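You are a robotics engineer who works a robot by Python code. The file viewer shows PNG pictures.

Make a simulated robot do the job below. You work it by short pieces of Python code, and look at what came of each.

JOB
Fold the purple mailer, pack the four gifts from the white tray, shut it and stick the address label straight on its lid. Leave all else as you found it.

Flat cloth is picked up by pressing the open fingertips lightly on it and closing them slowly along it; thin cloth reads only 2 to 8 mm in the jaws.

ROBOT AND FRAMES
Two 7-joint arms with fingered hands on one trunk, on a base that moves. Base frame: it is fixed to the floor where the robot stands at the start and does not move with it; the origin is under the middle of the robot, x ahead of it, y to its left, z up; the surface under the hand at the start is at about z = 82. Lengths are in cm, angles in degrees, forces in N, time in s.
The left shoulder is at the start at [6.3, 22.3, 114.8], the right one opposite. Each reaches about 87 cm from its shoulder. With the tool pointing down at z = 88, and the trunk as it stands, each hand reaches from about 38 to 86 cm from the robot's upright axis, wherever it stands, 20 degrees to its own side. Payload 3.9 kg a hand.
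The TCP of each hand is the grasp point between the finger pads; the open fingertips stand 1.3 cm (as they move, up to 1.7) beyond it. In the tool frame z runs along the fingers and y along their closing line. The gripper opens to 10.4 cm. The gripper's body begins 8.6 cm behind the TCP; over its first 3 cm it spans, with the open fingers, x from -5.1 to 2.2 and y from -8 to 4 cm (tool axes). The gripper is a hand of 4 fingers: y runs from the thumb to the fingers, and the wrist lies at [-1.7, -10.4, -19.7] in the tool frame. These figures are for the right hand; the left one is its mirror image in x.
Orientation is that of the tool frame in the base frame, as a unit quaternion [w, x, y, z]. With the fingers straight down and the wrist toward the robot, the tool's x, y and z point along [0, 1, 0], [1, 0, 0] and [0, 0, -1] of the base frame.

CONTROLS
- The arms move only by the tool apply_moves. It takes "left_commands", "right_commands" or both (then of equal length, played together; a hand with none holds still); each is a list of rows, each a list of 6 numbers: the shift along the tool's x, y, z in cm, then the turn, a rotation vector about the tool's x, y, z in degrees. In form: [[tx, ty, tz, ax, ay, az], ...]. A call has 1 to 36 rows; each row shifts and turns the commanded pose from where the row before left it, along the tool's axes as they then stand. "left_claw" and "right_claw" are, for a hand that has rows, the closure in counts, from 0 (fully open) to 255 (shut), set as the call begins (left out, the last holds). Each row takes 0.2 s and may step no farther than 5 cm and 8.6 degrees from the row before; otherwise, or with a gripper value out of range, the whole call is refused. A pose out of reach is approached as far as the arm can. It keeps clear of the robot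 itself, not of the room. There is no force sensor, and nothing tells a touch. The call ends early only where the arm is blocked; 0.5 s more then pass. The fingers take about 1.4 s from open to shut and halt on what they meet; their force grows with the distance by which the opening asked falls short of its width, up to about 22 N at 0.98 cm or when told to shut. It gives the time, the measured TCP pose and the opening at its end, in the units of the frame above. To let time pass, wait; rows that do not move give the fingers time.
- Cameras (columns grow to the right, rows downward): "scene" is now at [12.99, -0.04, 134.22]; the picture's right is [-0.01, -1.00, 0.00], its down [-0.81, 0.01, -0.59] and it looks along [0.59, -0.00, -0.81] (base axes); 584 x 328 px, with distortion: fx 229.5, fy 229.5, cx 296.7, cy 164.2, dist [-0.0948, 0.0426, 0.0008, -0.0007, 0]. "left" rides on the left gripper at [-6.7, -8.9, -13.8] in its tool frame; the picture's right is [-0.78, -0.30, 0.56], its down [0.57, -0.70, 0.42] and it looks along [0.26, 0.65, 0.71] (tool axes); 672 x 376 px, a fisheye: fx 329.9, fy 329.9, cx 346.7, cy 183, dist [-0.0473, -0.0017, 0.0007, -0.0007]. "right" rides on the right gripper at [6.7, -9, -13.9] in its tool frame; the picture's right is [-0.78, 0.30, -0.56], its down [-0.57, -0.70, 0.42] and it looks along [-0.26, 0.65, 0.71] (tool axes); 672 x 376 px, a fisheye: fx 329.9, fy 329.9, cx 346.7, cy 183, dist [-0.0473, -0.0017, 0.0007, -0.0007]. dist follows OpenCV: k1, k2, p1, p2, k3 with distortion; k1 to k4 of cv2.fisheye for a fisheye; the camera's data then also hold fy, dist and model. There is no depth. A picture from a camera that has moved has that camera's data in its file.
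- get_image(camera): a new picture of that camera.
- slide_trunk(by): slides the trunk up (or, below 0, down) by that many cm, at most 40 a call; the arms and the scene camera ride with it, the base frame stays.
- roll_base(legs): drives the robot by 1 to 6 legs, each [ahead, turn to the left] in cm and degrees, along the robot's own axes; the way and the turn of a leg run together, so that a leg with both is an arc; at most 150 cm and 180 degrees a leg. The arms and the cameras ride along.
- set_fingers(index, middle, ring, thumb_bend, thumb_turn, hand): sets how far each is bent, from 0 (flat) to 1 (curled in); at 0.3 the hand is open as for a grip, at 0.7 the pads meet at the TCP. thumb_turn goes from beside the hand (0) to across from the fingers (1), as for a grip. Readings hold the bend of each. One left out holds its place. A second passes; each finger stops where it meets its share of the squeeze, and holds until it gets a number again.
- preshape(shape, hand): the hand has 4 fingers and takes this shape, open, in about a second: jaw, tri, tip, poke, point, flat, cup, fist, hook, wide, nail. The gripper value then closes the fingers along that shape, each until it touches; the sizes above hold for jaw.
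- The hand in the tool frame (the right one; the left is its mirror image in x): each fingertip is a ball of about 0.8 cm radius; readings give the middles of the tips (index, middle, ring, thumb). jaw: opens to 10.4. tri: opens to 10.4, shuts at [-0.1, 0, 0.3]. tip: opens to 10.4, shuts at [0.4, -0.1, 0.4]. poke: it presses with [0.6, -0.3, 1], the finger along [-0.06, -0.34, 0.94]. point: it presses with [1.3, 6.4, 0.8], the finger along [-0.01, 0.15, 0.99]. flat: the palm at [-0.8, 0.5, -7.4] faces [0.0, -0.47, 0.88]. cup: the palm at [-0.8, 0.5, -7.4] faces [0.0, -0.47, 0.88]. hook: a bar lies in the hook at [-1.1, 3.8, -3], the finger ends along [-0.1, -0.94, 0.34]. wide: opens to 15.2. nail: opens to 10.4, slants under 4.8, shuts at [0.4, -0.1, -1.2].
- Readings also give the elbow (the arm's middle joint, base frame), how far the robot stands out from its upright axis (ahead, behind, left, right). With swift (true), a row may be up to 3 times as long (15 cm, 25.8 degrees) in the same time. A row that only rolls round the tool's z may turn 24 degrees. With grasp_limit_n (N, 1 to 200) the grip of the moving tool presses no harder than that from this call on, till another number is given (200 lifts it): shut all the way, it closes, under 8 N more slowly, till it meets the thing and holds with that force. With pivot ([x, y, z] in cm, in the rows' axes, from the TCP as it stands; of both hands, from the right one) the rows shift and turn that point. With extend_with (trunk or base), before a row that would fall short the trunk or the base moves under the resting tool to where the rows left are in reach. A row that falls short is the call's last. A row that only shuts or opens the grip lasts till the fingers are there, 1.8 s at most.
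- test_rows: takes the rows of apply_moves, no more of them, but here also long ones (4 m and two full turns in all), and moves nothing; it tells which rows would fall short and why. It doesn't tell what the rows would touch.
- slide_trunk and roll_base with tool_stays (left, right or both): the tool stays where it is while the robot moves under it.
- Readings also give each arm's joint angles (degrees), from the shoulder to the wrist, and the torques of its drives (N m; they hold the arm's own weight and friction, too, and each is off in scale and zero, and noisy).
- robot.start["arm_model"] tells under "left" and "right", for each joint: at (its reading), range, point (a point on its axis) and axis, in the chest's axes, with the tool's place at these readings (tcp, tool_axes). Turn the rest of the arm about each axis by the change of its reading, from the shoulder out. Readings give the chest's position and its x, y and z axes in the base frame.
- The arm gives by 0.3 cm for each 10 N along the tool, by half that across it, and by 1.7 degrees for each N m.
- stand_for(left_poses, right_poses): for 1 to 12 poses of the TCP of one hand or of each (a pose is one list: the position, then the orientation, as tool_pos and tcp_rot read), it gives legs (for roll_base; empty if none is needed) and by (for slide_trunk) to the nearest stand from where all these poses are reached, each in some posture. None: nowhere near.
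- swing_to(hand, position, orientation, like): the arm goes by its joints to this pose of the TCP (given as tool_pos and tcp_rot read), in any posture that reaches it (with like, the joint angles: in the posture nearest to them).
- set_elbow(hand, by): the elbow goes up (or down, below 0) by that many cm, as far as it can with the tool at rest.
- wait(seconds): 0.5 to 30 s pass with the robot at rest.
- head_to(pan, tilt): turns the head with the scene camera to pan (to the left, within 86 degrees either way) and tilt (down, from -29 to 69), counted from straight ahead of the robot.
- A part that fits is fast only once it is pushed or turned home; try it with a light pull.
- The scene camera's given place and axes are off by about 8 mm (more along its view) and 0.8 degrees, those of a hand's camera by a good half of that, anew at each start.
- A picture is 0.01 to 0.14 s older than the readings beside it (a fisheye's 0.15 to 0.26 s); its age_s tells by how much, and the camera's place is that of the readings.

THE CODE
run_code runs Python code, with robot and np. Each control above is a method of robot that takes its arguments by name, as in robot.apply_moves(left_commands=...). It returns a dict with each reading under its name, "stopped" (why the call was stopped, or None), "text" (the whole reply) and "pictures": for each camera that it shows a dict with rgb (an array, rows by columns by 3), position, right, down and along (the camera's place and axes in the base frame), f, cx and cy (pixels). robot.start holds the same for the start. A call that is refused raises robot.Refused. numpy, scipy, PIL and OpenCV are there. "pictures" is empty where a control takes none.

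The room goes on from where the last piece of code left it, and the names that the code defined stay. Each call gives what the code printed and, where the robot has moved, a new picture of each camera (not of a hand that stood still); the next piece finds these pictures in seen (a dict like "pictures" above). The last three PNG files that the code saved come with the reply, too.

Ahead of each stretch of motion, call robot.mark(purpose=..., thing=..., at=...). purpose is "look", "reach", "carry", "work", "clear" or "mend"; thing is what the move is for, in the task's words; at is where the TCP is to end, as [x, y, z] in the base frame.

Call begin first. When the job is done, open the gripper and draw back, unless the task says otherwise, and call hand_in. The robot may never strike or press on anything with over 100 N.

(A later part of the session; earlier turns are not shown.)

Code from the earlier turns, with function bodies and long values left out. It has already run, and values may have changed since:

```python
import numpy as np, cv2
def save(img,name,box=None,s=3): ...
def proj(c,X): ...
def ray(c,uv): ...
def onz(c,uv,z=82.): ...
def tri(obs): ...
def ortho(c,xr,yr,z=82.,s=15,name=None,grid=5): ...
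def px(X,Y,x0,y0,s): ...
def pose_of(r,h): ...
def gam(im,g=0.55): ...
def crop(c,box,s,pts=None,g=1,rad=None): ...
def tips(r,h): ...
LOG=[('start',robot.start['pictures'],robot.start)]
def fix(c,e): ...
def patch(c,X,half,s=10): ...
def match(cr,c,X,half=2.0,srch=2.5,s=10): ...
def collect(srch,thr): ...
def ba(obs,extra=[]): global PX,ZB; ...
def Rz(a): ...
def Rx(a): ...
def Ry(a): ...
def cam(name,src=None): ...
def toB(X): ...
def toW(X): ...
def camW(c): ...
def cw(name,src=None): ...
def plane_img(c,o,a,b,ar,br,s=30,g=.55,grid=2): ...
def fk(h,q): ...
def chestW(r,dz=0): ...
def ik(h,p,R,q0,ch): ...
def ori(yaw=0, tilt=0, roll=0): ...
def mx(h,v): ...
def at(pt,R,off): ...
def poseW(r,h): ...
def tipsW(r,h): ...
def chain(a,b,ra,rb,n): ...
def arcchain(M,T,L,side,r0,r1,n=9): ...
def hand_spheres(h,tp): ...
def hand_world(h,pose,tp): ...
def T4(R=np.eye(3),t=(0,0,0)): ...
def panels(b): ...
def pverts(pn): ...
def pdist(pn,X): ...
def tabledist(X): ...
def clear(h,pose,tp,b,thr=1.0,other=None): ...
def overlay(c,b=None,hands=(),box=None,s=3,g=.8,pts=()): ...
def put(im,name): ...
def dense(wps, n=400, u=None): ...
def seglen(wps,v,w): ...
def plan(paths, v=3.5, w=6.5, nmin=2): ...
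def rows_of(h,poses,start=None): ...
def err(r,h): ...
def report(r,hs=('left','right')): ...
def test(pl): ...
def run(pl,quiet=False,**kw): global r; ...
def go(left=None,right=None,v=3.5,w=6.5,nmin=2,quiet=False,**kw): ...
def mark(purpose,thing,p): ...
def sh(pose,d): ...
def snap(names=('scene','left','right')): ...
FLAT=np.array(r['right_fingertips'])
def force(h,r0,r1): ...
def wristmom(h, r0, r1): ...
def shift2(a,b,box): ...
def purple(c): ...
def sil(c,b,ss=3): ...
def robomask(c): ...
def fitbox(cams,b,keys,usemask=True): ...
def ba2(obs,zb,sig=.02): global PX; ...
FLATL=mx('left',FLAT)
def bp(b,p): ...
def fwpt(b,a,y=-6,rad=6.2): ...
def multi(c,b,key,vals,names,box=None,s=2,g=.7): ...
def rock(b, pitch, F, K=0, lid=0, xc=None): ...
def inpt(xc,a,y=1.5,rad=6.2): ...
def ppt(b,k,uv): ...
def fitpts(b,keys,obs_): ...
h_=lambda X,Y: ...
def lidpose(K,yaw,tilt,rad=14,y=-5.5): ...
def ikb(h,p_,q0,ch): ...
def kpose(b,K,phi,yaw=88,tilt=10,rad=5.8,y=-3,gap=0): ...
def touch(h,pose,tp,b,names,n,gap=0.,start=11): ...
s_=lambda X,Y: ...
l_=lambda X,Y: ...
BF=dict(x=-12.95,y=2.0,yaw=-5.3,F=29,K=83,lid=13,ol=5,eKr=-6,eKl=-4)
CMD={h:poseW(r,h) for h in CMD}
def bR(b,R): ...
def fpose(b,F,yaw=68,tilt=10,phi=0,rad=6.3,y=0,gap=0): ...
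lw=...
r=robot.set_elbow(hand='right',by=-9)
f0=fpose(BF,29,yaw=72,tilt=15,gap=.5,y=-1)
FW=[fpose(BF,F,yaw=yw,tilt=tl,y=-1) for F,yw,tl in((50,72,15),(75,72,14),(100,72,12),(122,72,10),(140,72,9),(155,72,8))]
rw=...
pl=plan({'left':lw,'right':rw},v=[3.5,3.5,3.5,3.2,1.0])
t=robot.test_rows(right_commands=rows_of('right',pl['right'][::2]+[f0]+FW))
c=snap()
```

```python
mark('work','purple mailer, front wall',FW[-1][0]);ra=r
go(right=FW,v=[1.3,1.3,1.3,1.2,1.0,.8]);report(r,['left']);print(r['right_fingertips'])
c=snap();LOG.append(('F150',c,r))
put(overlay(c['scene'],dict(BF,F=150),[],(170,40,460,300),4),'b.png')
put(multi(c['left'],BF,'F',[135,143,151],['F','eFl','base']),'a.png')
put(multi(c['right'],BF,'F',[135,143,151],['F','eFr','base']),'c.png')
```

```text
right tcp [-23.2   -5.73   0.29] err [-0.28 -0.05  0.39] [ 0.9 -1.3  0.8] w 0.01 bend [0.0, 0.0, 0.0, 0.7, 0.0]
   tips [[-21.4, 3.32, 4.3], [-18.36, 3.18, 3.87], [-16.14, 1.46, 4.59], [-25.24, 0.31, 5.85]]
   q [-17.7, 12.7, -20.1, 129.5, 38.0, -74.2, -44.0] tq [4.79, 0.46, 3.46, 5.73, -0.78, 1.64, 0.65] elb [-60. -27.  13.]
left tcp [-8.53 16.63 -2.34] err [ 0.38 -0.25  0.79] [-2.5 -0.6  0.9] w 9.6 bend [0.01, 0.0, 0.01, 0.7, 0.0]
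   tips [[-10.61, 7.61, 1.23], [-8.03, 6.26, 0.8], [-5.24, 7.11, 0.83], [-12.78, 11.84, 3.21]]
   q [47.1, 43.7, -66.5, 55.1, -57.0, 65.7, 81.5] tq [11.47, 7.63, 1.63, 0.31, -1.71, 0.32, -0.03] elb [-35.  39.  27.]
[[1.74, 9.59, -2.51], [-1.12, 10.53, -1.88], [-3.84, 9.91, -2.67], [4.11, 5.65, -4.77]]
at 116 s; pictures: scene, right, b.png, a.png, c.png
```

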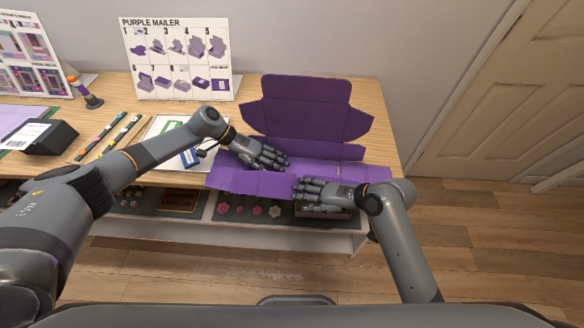

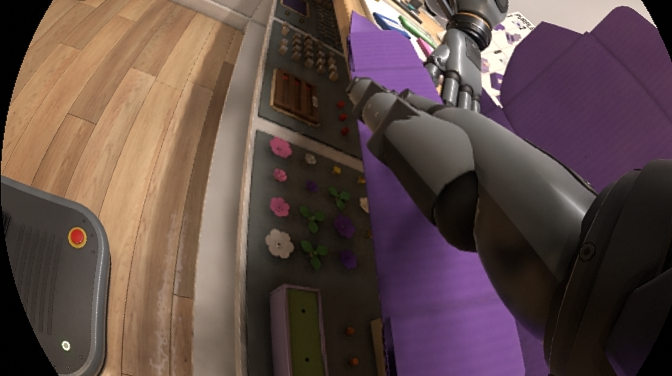

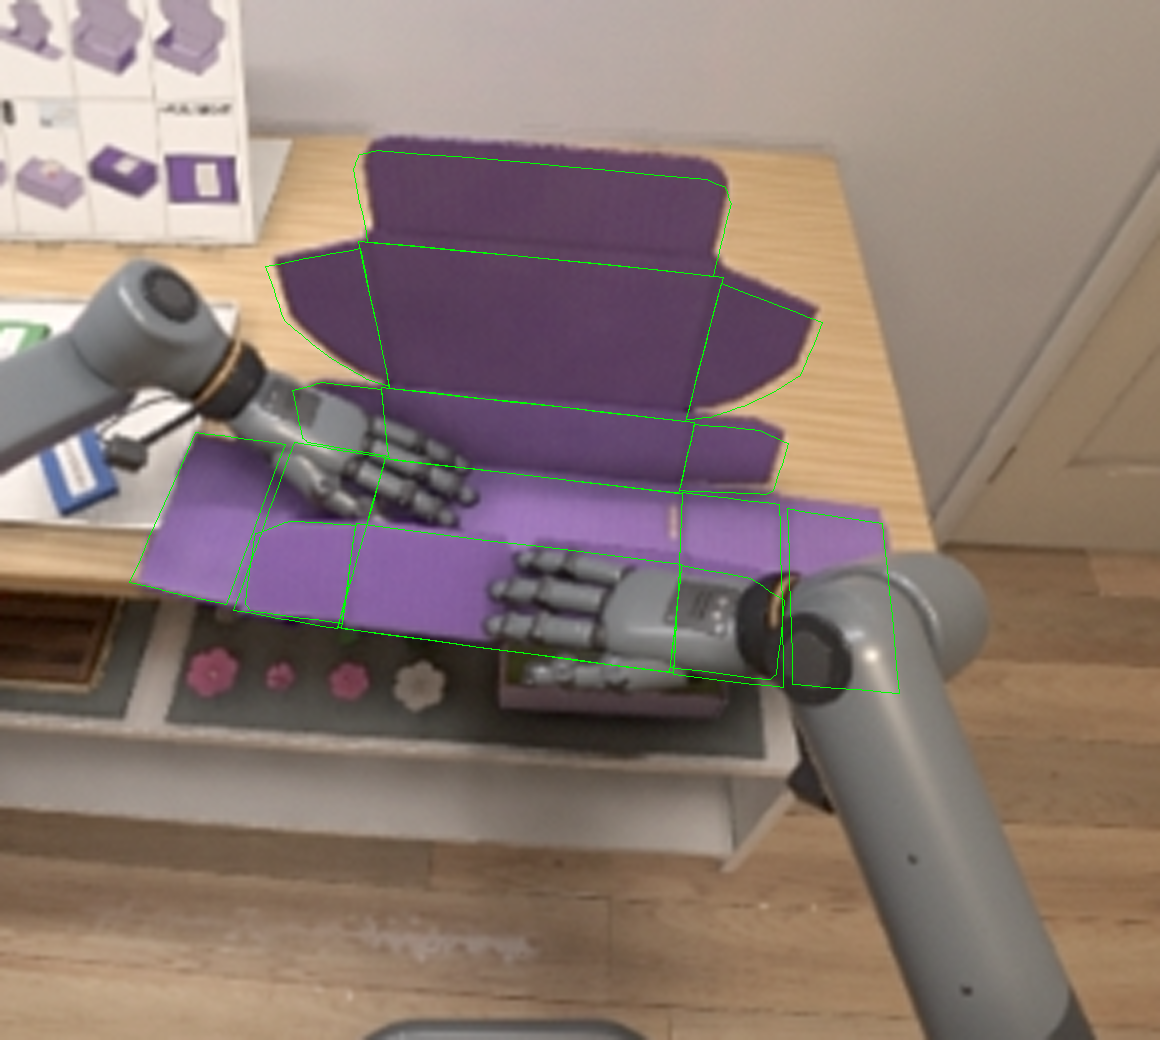

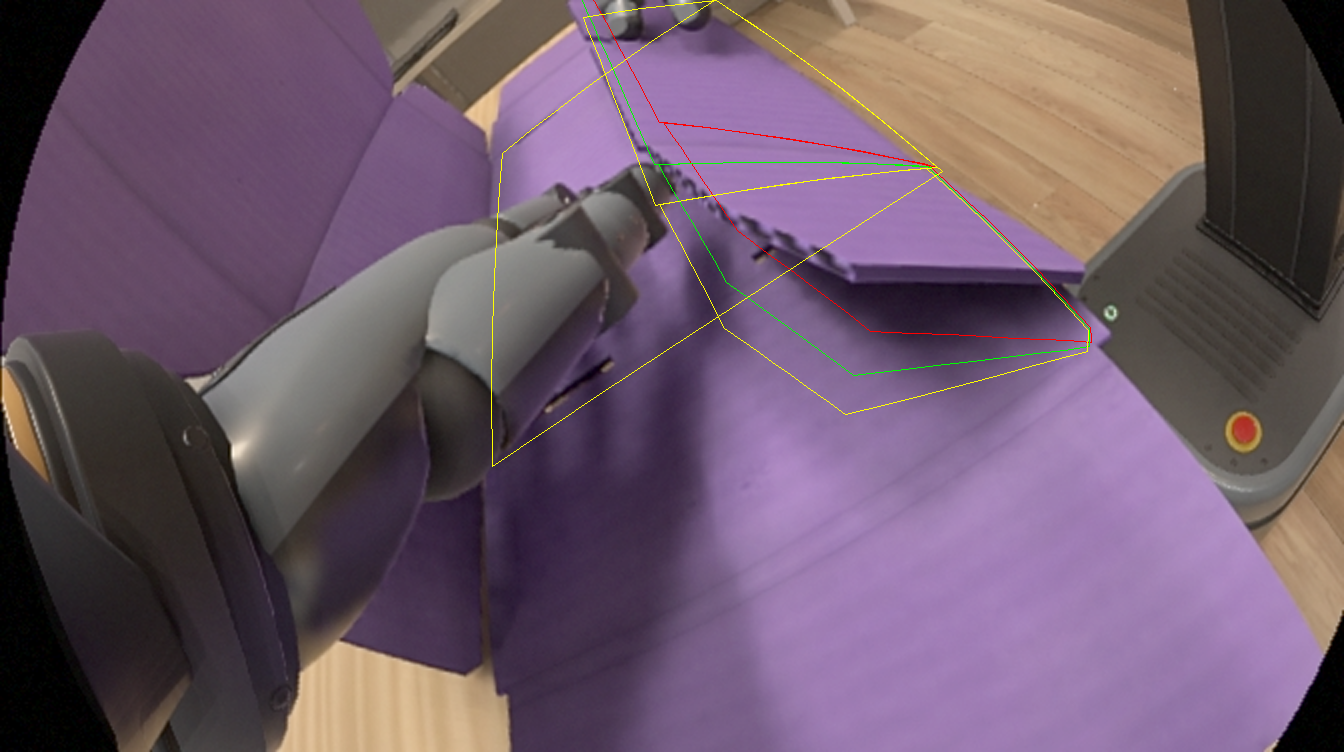

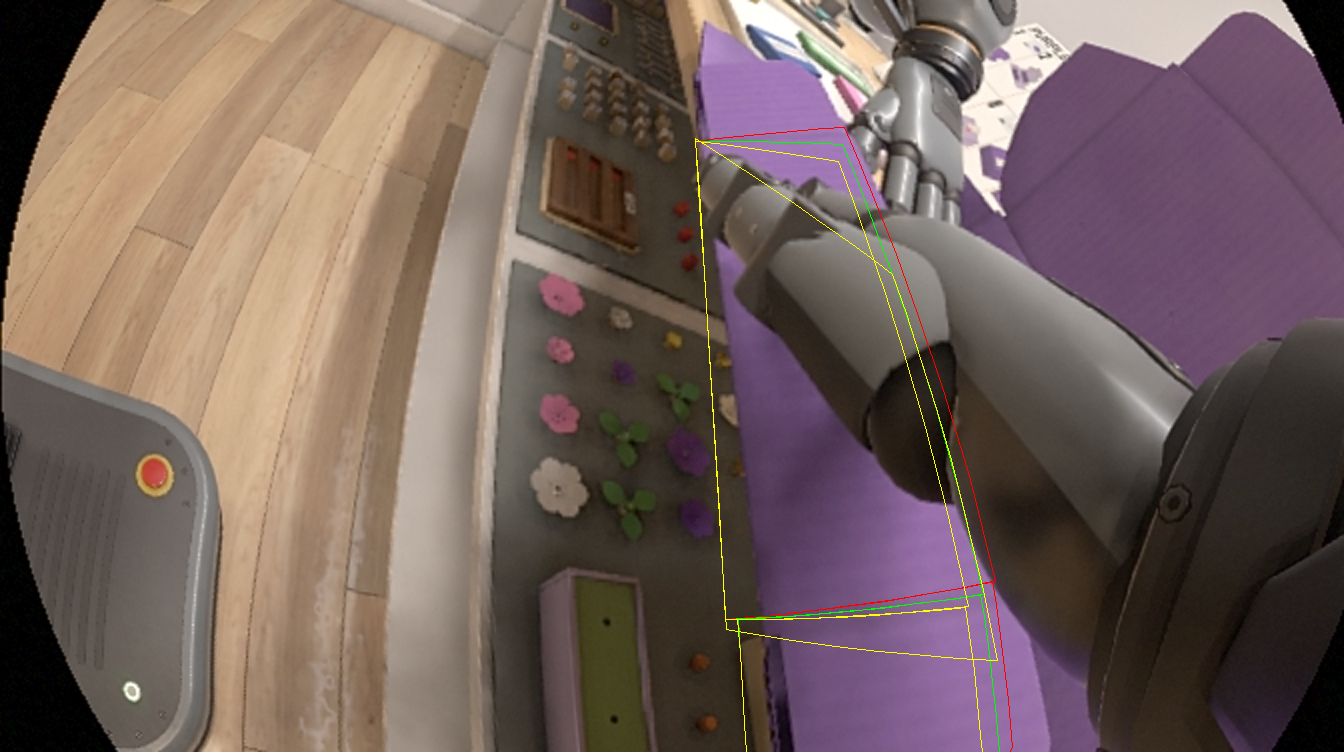

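```python
go(right=[sh(CMD['right'],[.4,0,-1.15])],v=.5);print(force('right',ra,r))
c1=snap(('left',))
BF.update(x=-12.6,yaw=-4.3)
mark('clear','purple mailer, front wall',FW[1][0])
go(right=[fpose(BF,F,yaw=72,tilt=tl,y=y,gap=g) for F,tl,y,g in((140,9,-1,0),(120,10,-1,0),(95,10,-2,0),(72,8,-5,.8))],v=[1.2,1.5,1.8,2])
c=snap();LOG.append(('Frest',c,r))
put(multi(c1['left'],BF,'F',[135,143,151],['F','eFl','base']),'c.png')
put(multi(c['left'],BF,'F',[74,80,86],['F','eFl','base']),'a.png')
put(multi(c['scene'],BF,'F',[74,80,86],['F','eFl','eFr','base'],(190,120,420,250),6),'b.png')
```

```text
right tcp [-22.74  -5.76  -0.53] err [-0.22 -0.07  0.72] [ 2.1 -3.   1.3] w 0.01 bend [0.0, 0.0, 0.0, 0.7, 0.0]
   tips [[-21.13, 3.22, 3.71], [-18.08, 3.11, 3.37], [-15.8, 1.52, 4.26], [-24.99, 0.15, 5.09]]
   q [-17.9, 12.9, -19.6, 127.9, 39.7, -71.5, -46.7] tq [3.26, 1.65, 3.89, 2.46, -1.49, 1.38, 1.01] elb [-61. -27.  13.]
[-11.1   0.   13.2]
right tcp [-31.53  -9.14   1.77] err [ 0.07  0.04 -0.14] [-0.1  0.1 -0.1] w 0.01 bend [0.0, 0.0, 0.0, 0.7, 0.0]
   tips [[-29.65, -0.01, 5.57], [-26.62, -0.16, 5.07], [-24.43, -1.98, 5.47], [-33.45, -3.01, 7.27]]
   q [-35.4, 12.6, -18.3, 143.7, 37.3, -77.8, -50.0] tq [0.47, 0.13, 0.74, 8.59, 0.13, 0.86, 0.17] elb [-70. -26.  16.]
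at 120 s; pictures: scene, right, c.png, a.png, b.png
```

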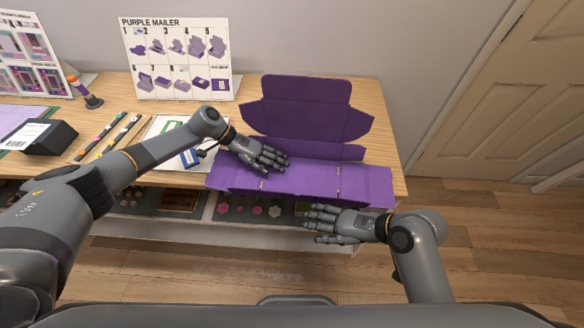

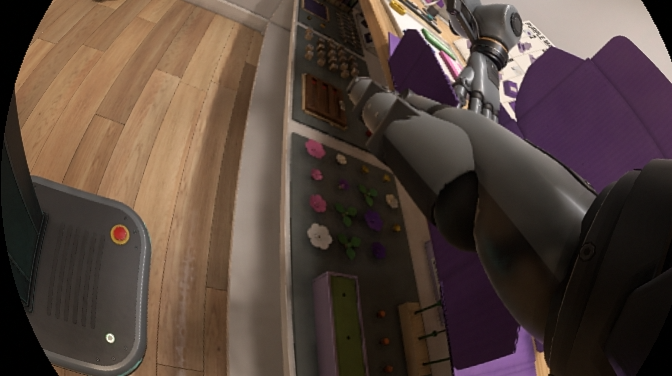

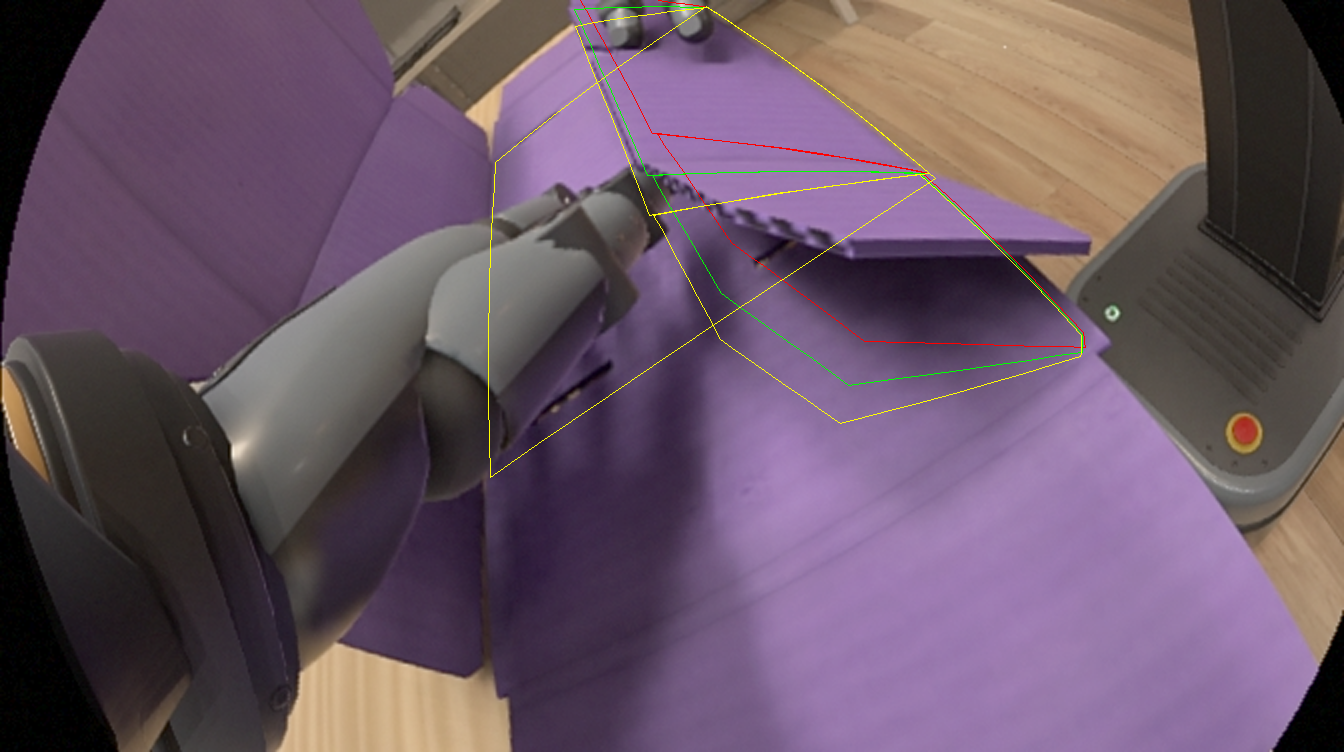

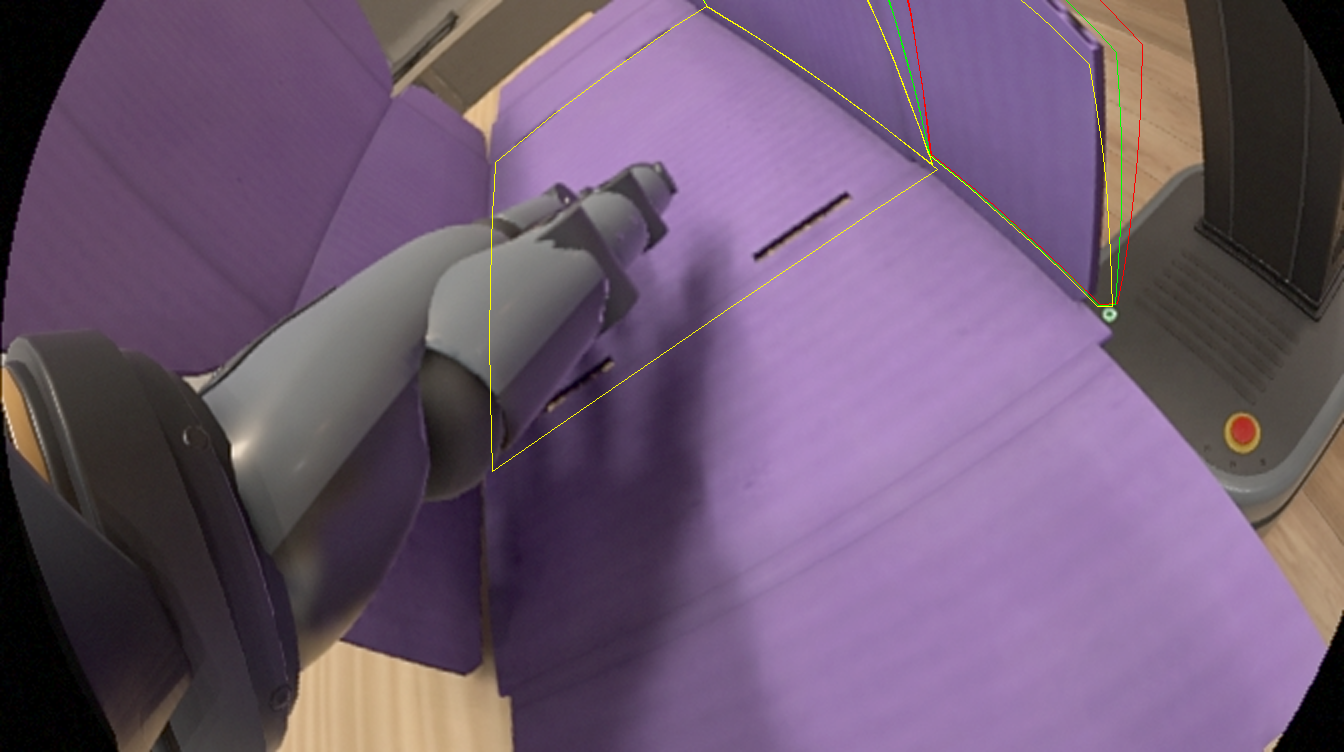

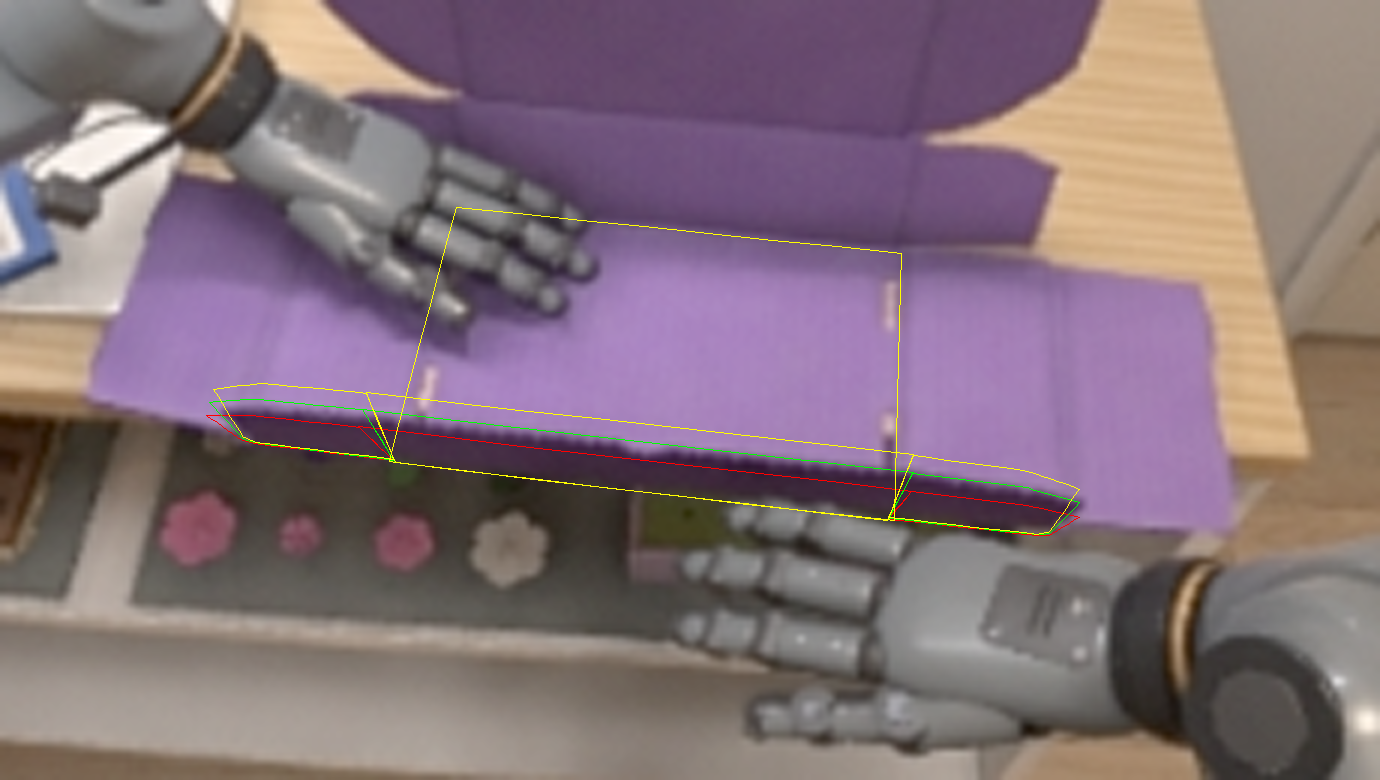

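```python
import inspect
BF['F']=79
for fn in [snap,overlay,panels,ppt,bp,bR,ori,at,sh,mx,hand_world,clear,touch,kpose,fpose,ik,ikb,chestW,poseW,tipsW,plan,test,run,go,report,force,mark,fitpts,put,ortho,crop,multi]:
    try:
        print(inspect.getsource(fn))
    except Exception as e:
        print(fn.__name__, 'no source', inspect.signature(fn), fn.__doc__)
```

```text
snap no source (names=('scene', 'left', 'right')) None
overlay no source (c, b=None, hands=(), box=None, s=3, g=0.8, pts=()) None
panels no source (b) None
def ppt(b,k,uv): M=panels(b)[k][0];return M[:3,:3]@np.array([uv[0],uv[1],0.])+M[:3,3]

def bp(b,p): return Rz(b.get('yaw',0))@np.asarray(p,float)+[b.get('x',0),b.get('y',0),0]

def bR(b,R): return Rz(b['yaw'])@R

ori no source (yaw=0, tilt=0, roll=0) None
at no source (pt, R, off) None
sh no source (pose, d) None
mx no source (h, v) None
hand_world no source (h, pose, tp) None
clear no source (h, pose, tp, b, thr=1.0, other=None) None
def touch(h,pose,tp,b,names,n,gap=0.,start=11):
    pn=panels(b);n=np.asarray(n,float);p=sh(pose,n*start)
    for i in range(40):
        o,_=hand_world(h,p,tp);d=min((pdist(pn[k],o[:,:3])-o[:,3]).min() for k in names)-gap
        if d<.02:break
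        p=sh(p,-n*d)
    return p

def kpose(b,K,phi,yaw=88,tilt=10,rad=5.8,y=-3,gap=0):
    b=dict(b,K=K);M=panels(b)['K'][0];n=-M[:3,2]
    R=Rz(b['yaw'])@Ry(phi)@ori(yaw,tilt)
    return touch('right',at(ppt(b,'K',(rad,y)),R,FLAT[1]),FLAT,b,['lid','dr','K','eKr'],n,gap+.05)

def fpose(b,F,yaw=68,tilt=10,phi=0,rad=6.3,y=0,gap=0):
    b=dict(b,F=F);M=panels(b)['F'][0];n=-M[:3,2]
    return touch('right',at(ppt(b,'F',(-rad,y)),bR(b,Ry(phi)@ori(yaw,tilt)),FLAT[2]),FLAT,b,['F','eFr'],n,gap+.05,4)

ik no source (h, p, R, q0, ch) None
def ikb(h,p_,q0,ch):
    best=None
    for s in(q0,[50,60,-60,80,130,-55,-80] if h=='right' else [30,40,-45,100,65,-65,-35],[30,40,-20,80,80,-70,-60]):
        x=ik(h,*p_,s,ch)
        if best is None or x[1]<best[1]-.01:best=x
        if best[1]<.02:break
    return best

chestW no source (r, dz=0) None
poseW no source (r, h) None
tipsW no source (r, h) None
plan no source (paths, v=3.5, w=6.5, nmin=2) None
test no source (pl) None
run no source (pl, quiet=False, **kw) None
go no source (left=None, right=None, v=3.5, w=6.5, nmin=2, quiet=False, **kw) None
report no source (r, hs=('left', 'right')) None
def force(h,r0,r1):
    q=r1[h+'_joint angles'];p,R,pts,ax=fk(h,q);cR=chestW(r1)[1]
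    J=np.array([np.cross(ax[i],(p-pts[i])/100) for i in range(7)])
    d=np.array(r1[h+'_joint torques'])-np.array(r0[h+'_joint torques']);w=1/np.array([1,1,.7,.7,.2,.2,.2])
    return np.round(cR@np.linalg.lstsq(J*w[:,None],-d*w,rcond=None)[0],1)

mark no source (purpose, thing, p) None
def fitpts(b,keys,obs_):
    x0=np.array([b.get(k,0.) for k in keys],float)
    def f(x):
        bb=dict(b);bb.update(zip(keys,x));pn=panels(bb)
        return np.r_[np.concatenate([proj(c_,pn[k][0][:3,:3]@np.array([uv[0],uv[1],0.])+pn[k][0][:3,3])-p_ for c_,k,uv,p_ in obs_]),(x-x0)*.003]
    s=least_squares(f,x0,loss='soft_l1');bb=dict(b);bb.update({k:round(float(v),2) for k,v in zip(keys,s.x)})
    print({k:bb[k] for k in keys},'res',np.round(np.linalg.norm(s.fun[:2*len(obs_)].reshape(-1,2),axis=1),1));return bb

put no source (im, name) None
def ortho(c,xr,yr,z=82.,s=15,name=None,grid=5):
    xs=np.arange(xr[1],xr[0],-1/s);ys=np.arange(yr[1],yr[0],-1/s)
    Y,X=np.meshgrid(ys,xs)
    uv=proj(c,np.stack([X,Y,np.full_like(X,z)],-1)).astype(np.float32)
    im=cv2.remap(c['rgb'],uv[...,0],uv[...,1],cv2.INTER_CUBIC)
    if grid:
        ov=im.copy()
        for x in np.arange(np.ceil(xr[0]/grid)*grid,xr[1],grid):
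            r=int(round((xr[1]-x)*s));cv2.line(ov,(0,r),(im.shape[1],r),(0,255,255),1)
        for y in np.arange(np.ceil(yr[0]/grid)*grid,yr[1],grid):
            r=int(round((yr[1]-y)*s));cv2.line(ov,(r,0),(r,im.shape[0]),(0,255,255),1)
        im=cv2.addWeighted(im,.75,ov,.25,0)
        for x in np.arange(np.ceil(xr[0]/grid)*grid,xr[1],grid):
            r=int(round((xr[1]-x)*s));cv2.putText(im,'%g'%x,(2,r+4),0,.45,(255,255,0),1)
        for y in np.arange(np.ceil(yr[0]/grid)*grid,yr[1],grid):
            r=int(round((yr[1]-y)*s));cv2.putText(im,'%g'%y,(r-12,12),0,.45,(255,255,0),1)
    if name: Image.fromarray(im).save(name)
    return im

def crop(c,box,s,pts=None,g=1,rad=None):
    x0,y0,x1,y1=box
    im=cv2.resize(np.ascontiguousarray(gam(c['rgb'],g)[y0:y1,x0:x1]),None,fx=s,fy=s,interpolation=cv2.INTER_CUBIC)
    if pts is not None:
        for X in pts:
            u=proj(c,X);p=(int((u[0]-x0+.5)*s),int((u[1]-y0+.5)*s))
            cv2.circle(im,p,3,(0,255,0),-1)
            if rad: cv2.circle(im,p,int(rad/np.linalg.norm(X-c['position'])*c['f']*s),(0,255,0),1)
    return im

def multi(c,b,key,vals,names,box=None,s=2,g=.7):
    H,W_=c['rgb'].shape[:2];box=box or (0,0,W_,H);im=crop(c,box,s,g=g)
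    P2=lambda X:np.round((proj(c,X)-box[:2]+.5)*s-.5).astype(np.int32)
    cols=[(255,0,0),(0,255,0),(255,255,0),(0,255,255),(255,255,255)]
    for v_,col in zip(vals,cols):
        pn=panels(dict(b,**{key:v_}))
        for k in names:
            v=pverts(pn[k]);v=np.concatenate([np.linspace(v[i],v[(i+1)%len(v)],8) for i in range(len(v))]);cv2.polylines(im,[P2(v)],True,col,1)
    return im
at 120 s; pictures: none, as the robot has not moved
```

```python
C=snap()
print(BF)
im=overlay(C['scene'],BF,hands=(),box=(150,40,450,260),s=3.5);print(type(im))
try:
    put(im,'a.png')
except Exception as e: print(e)
put(crop(C['scene'],(150,40,450,260),3.5,g=.8),'b.png')
put(np.vstack([crop(C['left'],(0,0,672,376),1.5,g=.8),crop(C['right'],(0,0,672,376),1.5,g=.8)]),'c.png')
report(r)
print(CMD)
for k,v in panels(BF).items(): print(k,np.round(v[0][:3,3],1),[np.round(x,1).tolist() for x in v[1:]])
```

```text
{'x': -12.6, 'y': 2.0, 'yaw': -4.3, 'F': 79, 'K': 83, 'lid': 13, 'ol': 5, 'eKr': -6, 'eKl': -4}
<class 'numpy.ndarray'>
left tcp [-8.54 16.62 -2.35] err [ 0.38 -0.27  0.78] [-2.5 -0.2  0.6] w 9.6 bend [0.01, 0.0, 0.0, 0.7, 0.0]
   tips [[-10.64, 7.61, 1.23], [-8.14, 6.22, 0.61], [-5.22, 6.95, 0.94], [-12.78, 11.85, 3.23]]
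   q [47.1, 43.6, -66.5, 55.1, -56.9, 65.9, 81.3] tq [11.34, 8.01, 1.83, -0.46, -1.78, -0.02, -0.02] elb [-35.  39.  27.]
right tcp [-31.53  -9.14   1.77] err [ 0.07  0.04 -0.14] [-0.1  0.1 -0.1] w 0.01 bend [0.0, 0.0, 0.0, 0.7, 0.0]
   tips [[-29.65, -0.01, 5.57], [-26.62, -0.16, 5.07], [-24.43, -1.98, 5.47], [-33.45, -3.01, 7.27]]
   q [-35.4, 12.6, -18.3, 143.7, 37.3, -77.8, -50.0] tq [0.47, 0.13, 0.74, 8.59, 0.13, 0.86, 0.17] elb [-70. -26.  16.]
{'left': (array([-8.91680852, 16.88431295, -3.1343114 ]), array([[ 0.99329916, -0.08730042, -0.07573249],
       [-0.09214558, -0.99374863, -0.06303049],
       [-0.06975647,  0.06958655, -0.99513403]])), 'right': (array([-31.5978375 ,  -9.18052455,   1.9122598 ]), array([[-9.25209718e-01,  3.75763318e-01,  5.28100904e-02],
       [ 3.79456160e-01,  9.16205641e-01,  1.28764306e-01],
       [ 6.93889390e-18,  1.39173101e-01, -9.90268069e-01]]))}
base [-12.6   2.    0.1] [[[-8.0, -12.4], [8.0, -12.4], [8.0, 12.4], [-8.0, 12.4]]]
F [-20.6   2.6   0.1] [[[0.0, -12.1], [0.0, 12.1], [-7.8, 12.1], [-7.8, -12.1]]]
K [-4.6  1.4  0.1] [[[0.0, -12.1], [0.0, 12.1], [7.9, 12.1], [7.9, -12.1]]]
lid [-3.7  1.3  7.9] [[[0.0, -11.4], [0.0, 11.4], [15.6, 11.4], [15.6, -11.4]]]
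tuck [-5.3  1.5 23.5] [[[0.0, -10.8], [0.0, 10.8], [5.8, 10.8], [6.9, 10.3], [7.3, 9.2], [7.3, -9.2], [6.9, -10.3], [5.8, -10.8]]]
eFl [-19.7  14.7   0.1] [[[-0.4, 0.0], [-7.7, 0.0], [-7.4, 5.0], [-6.1, 7.6], [-0.8, 7.6], [-0.4, 7.1]]]
eKl [-3.7 13.5  0.1] [[[0.4, 0.0], [7.7, 0.0], [7.4, 5.0], [6.1, 7.6], [0.8, 7.6], [0.4, 7.1]]]
dl [-2.8 12.7  7.9] [[[0.2, 0.0], [0.9, 1.7], [2.7, 3.8], [4.8, 5.5], [7.0, 6.9], [12.5, 6.9], [15.0, 0.0]]]
ol [-11.7  14.4   0.1] [[[-8.1, 0.0], [8.1, 0.0], [8.1, 7.9], [-8.1, 7.9]]]
il [-11.   22.9   0.8] [[[-7.8, 0.0], [7.8, 0.0], [7.4, 7.7], [-7.4, 7.7]]]
eFr [-21.5  -9.5   0.1] [[[-0.4, 0.0], [-7.7, 0.0], [-7.4, -5.0], [-6.1, -7.6], [-0.8, -7.6], [-0.4, -7.1]]]
eKr [ -5.5 -10.7   0.1] [[[0.4, 0.0], [7.7, 0.0], [7.4, -5.0], [6.1, -7.6], [0.8, -7.6], [0.4, -7.1]]]
dr [ -4.5 -10.    7.9] [[[0.2, 0.0], [0.9, -1.7], [2.7, -3.8], [4.8, -5.5], [7.0, -6.9], [12.5, -6.9], [15.0, 0.0]]]
or [-13.5 -10.4   0.1] [[[-8.1, 0.0], [8.1, 0.0], [8.1, -7.9], [-8.1, -7.9]]]
ir [-14.2 -18.9   0.1] [[[-7.8, 0.0], [7.8, 0.0], [7.4, -7.7], [-7.4, -7.7]]]
at 120 s; pictures: a.png, b.png, c.png
```

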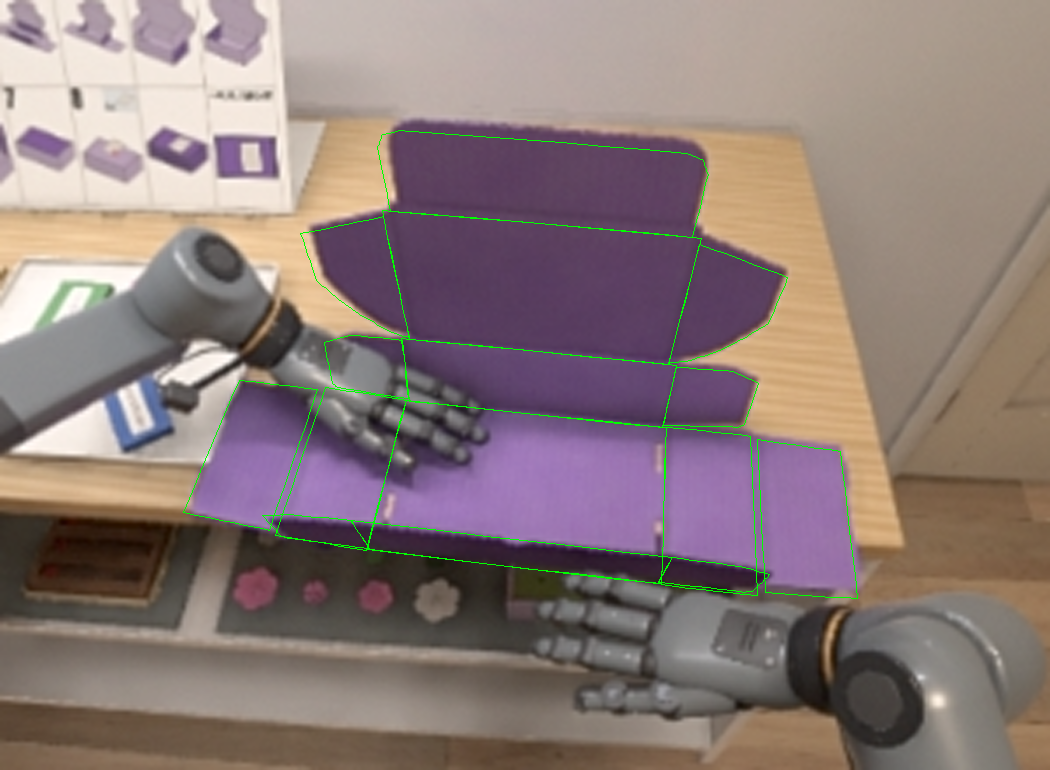

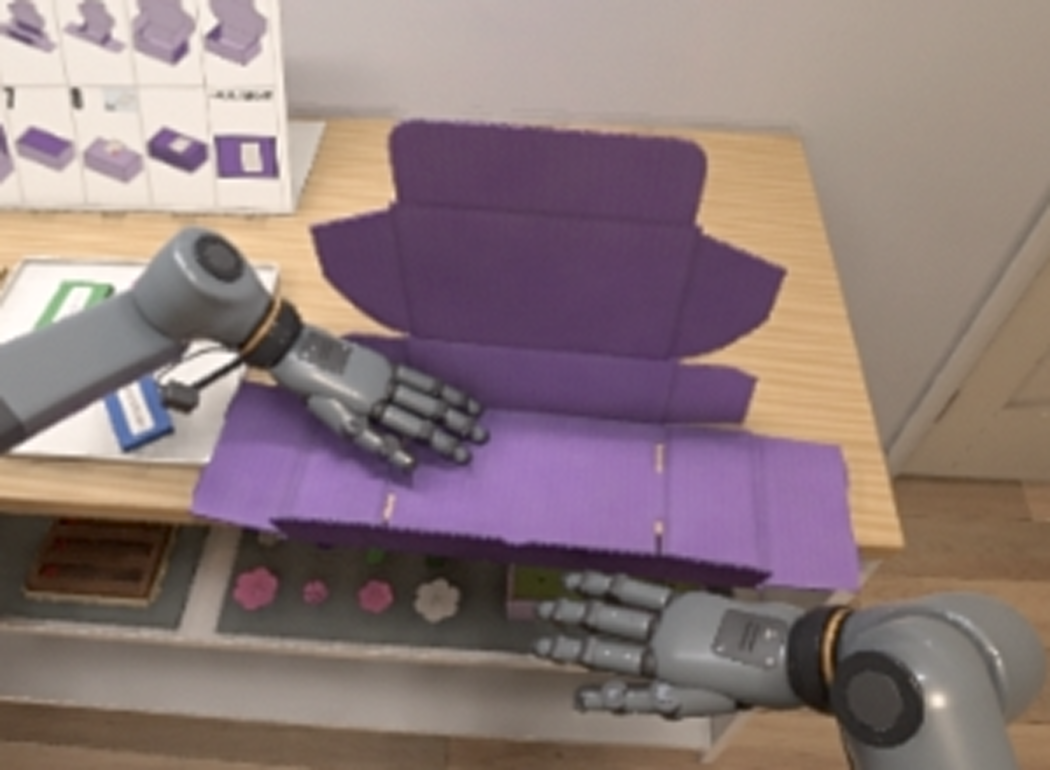

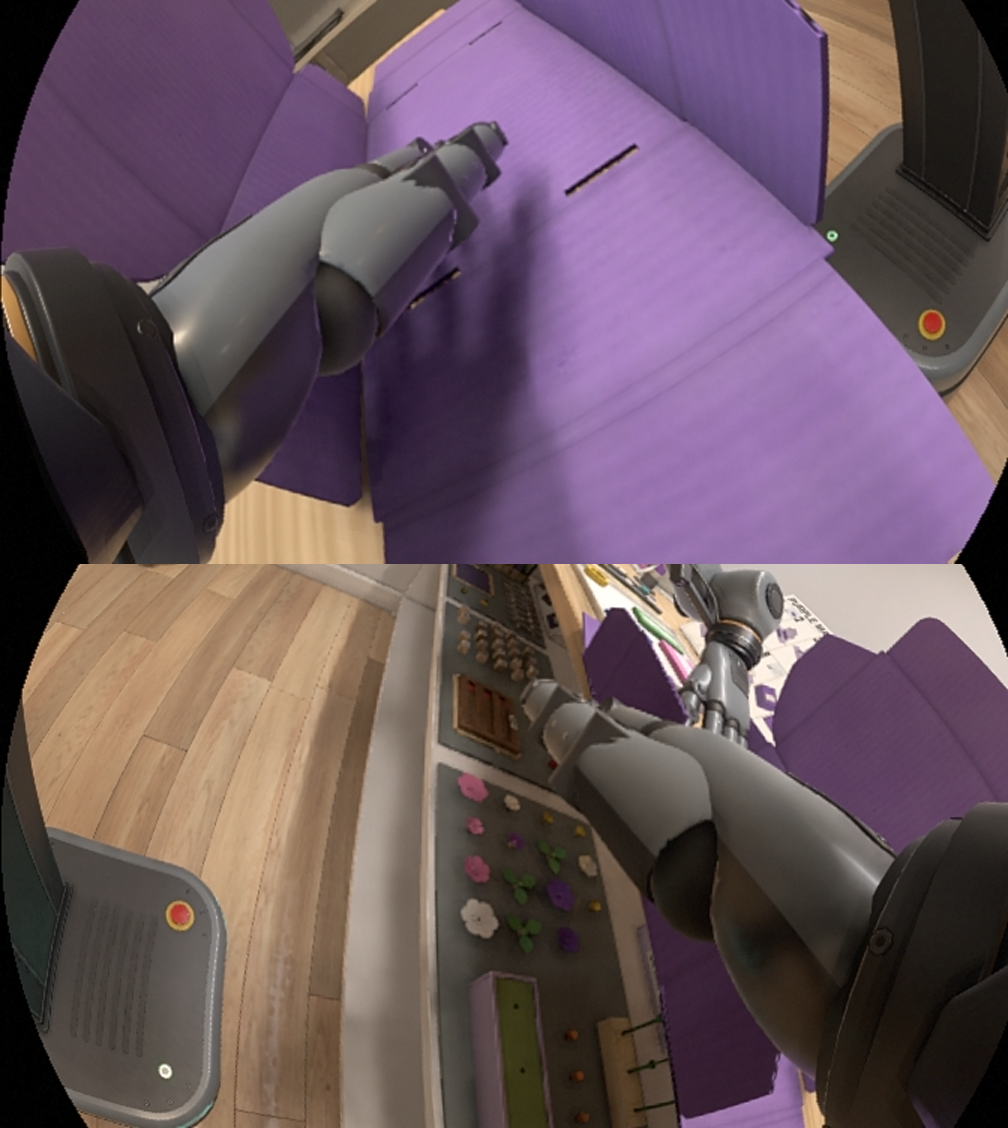

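```python
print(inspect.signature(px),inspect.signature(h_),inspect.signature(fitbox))
sc=C['scene'];lc=C['left'];rc=C['right']
P=lambda X,Y:px(X,Y,150,40,3.5)
L15=lambda X,Y:np.array([(X+.5)/1.5-.5,(Y+.5)/1.5-.5])
obs=[(sc,'base',(4.25,-11.85),P(659,458)),(sc,'base',(-2.6,-11.85),P(659,520)),(sc,'base',(-2.6,11.85),P(392,494)),
(sc,'ir',(7.4,-7.7),P(840,446)),(sc,'ir',(-7.4,-7.7),P(858,588)),
(lc,'base',(-2.6,11.85),L15(567,193)),(lc,'base',(-5.9,11.85),L15(637,147)),(lc,'base',(2.6,11.85),L15(459,271)),
(sc,'dr',(12.5,-6.9),P(787,270)),(sc,'dl',(12.5,6.9),P(311,228)),(sc,'lid',(15.6,-11.4),P(701,226)),(sc,'lid',(15.6,11.4),P(391,204)),
(sc,'eKr',(6.1,-7.6),P(756,378))]
b2=fitpts(BF,['x','y','yaw','K','lid'],obs)
b3=fitbox([sc,rc],b2,['x','y','yaw','K','lid','F','eFr','eKr','eFl'])
print(b3)
put(overlay(sc,b2,box=(150,40,450,260),s=3.5),'a.png')
put(np.vstack([overlay(lc,b2,s=1.5),overlay(rc,b2,s=1.5)]),'c.png')
```

```text
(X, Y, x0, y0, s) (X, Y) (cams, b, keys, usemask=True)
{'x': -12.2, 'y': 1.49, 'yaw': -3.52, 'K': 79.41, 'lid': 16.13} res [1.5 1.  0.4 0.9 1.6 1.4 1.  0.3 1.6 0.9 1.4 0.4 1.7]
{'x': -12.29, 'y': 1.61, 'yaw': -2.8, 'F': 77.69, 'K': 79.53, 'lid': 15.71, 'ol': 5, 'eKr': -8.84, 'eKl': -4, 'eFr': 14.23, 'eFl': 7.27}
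at 120 s; pictures: a.png, c.png
```

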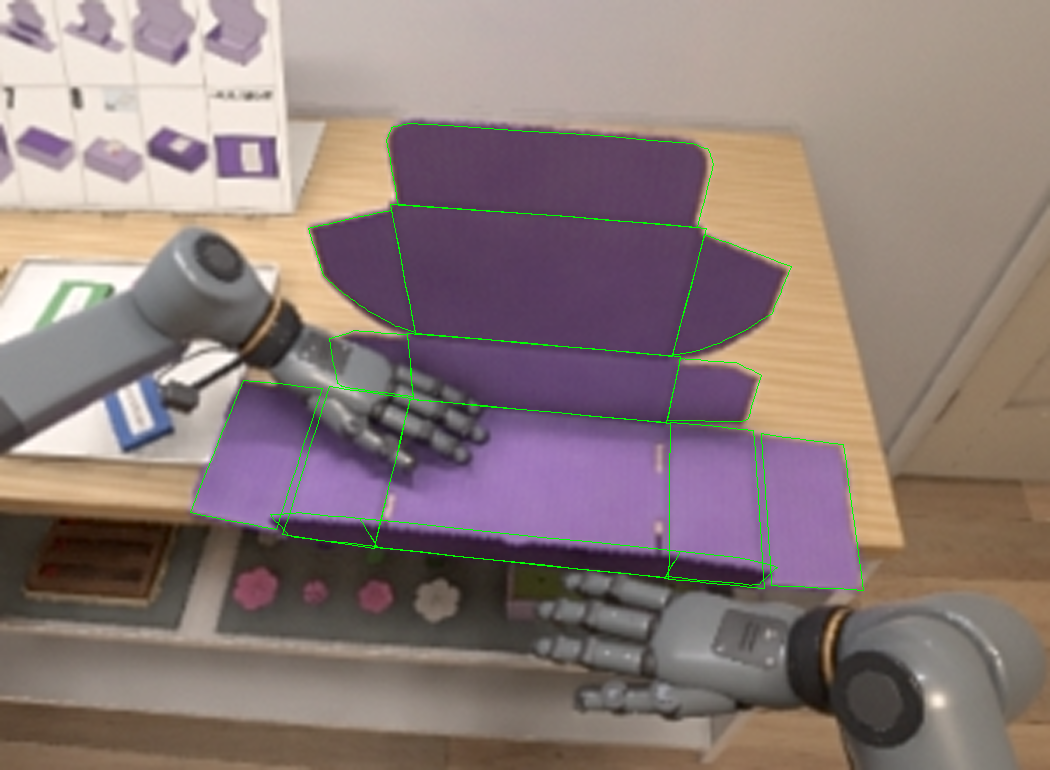

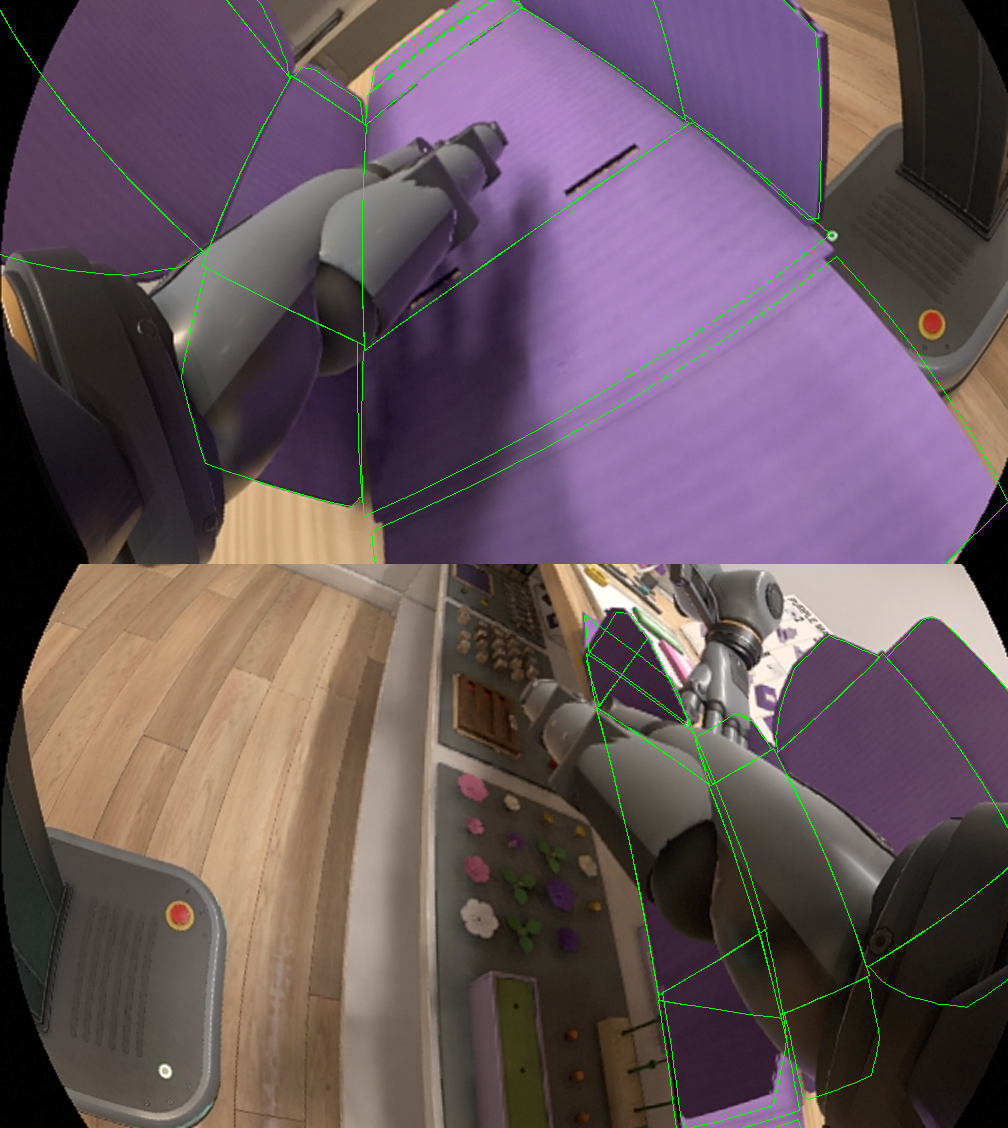

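```python
BF=dict(x=-12.25,y=1.65,yaw=-3.2,F=78,K=80,lid=16,ol=5,eKr=-6,eKl=-4,eFr=3,eFl=2)
def epose(b,name,ang,yaw,tilt,rad,hz,ti,gap=0,h='right',tp=None,roll=0):
    tp=(FLAT if h=='right' else FLATL) if tp is None else tp
    b=dict(b,**{name:ang});M=panels(b)[name][0];n=-M[:3,2]
    su=-1 if name[1]=='F' else 1;sv=-1 if name[2]=='r' else 1
    # height along the hinge chosen so that the tip is at world z=hz
    p0=ppt(b,name,(0,sv*rad));d=ppt(b,name,(su,sv*rad))-p0;u=(hz-p0[2])/d[2]
    return touch(h,at(p0+u*d,bR(b,ori(yaw,tilt,roll)),tp[ti]),tp,b,[name],n,gap+.05,4),b
ch=chestW(r);q=r['right_joint angles']
def tipW(p,tp): return np.array([p[0]+p[1]@np.asarray(t_) for t_ in tp])
def inbox(b,P): return (np.atleast_2d(P)-[b['x'],b['y'],0])@Rz(b['yaw'])
EP=[]
for a in [(3,62,-12,5.8,3.8,2,1.8),(3,62,-12,5.8,3.8,2,0),(25,64,-13,6,3.8,2,0),(50,70,-15,6.3,3.8,2,0),(75,80,-15,5,3.3,1,0),(100,90,-15,5.8,3.3,1,0),(125,100,-15,4.8,3.7,0,0),(146,108,-15,5.6,3.6,0,0)]:
    p_,b_=epose(BF,'eFr',*a);EP.append(p_)
    x=ik('right',*p_,q,ch);q=x[0]
    print(a,np.round(inbox(BF,tipW(p_,FLAT)),1).tolist(),np.round(x[0]),round(x[1],2));print('   ',clear('right',p_,FLAT,b_,1.5))
```

```text
(3, 62, -12, 5.8, 3.8, 2, 1.8) [[-16.0, -15.5, 3.3], [-13.3, -16.3, 2.4], [-11.1, -18.0, 3.2], [-19.7, -17.4, 6.5]] [ -28.  -16.   -1.  144.   11. -108.  -67.] 0.02
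    []
(3, 62, -12, 5.8, 3.8, 2, 0) [[-14.3, -15.4, 3.7], [-11.6, -16.2, 2.8], [-9.3, -17.9, 3.6], [-18.0, -17.3, 6.9]] [ -28.    3.   -3.  144.   25. -103.  -51.] 0.0
    ['eFr-ringtip 0.0']
(25, 64, -13, 6, 3.8, 2, 0) [[-12.0, -15.5, 3.7], [-9.3, -16.2, 2.8], [-7.0, -17.9, 3.6], [-15.6, -17.5, 7.0]] [-23.  21.  -4. 141.  38. -96. -38.] 0.0
    ['eFr-ringtip 0.0']
(50, 70, -15, 6.3, 3.8, 2, 0) [[-9.6, -15.0, 3.8], [-6.9, -15.4, 2.8], [-4.4, -16.8, 3.7], [-13.0, -17.2, 7.1]] [-15.  41.  -8. 137.  50. -89. -31.] 0.0
    ['eFr-ringtip 0.0']
(75, 80, -15, 5, 3.3, 1, 0) [[-6.8, -14.3, 4.2], [-4.0, -14.2, 3.3], [-1.3, -15.2, 4.1], [-9.7, -17.1, 7.6]] [ -1.  54. -15. 129.  64. -83. -34.] 0.0
    ['eFr-middletip 0.1']
(100, 90, -15, 5.8, 3.3, 1, 0) [[-5.4, -12.5, 4.3], [-2.7, -12.0, 3.3], [0.1, -12.4, 4.2], [-7.8, -15.7, 7.7]] [ 12.  59. -26. 122.  72. -79. -40.] 0.0
    ['eFr-middletip 0.0']
(125, 100, -15, 4.8, 3.7, 0, 0) [[-4.3, -10.1, 3.8], [-1.6, -9.1, 2.8], [1.2, -9.1, 3.7], [-6.0, -13.7, 7.2]] [ 25.  58. -37. 115.  77. -78. -48.] 0.0
    ['eFr-indextip 0.1']
(146, 108, -15, 5.6, 3.6, 0, 0) [[-4.8, -7.9, 3.8], [-2.4, -6.6, 2.8], [0.4, -6.2, 3.7], [-6.1, -11.8, 7.1]] [ 34.  58. -46. 112.  81. -76. -52.] 0.0
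    ['eFr-indextip 0.0']
at 120 s; pictures: none, as the robot has not moved
```

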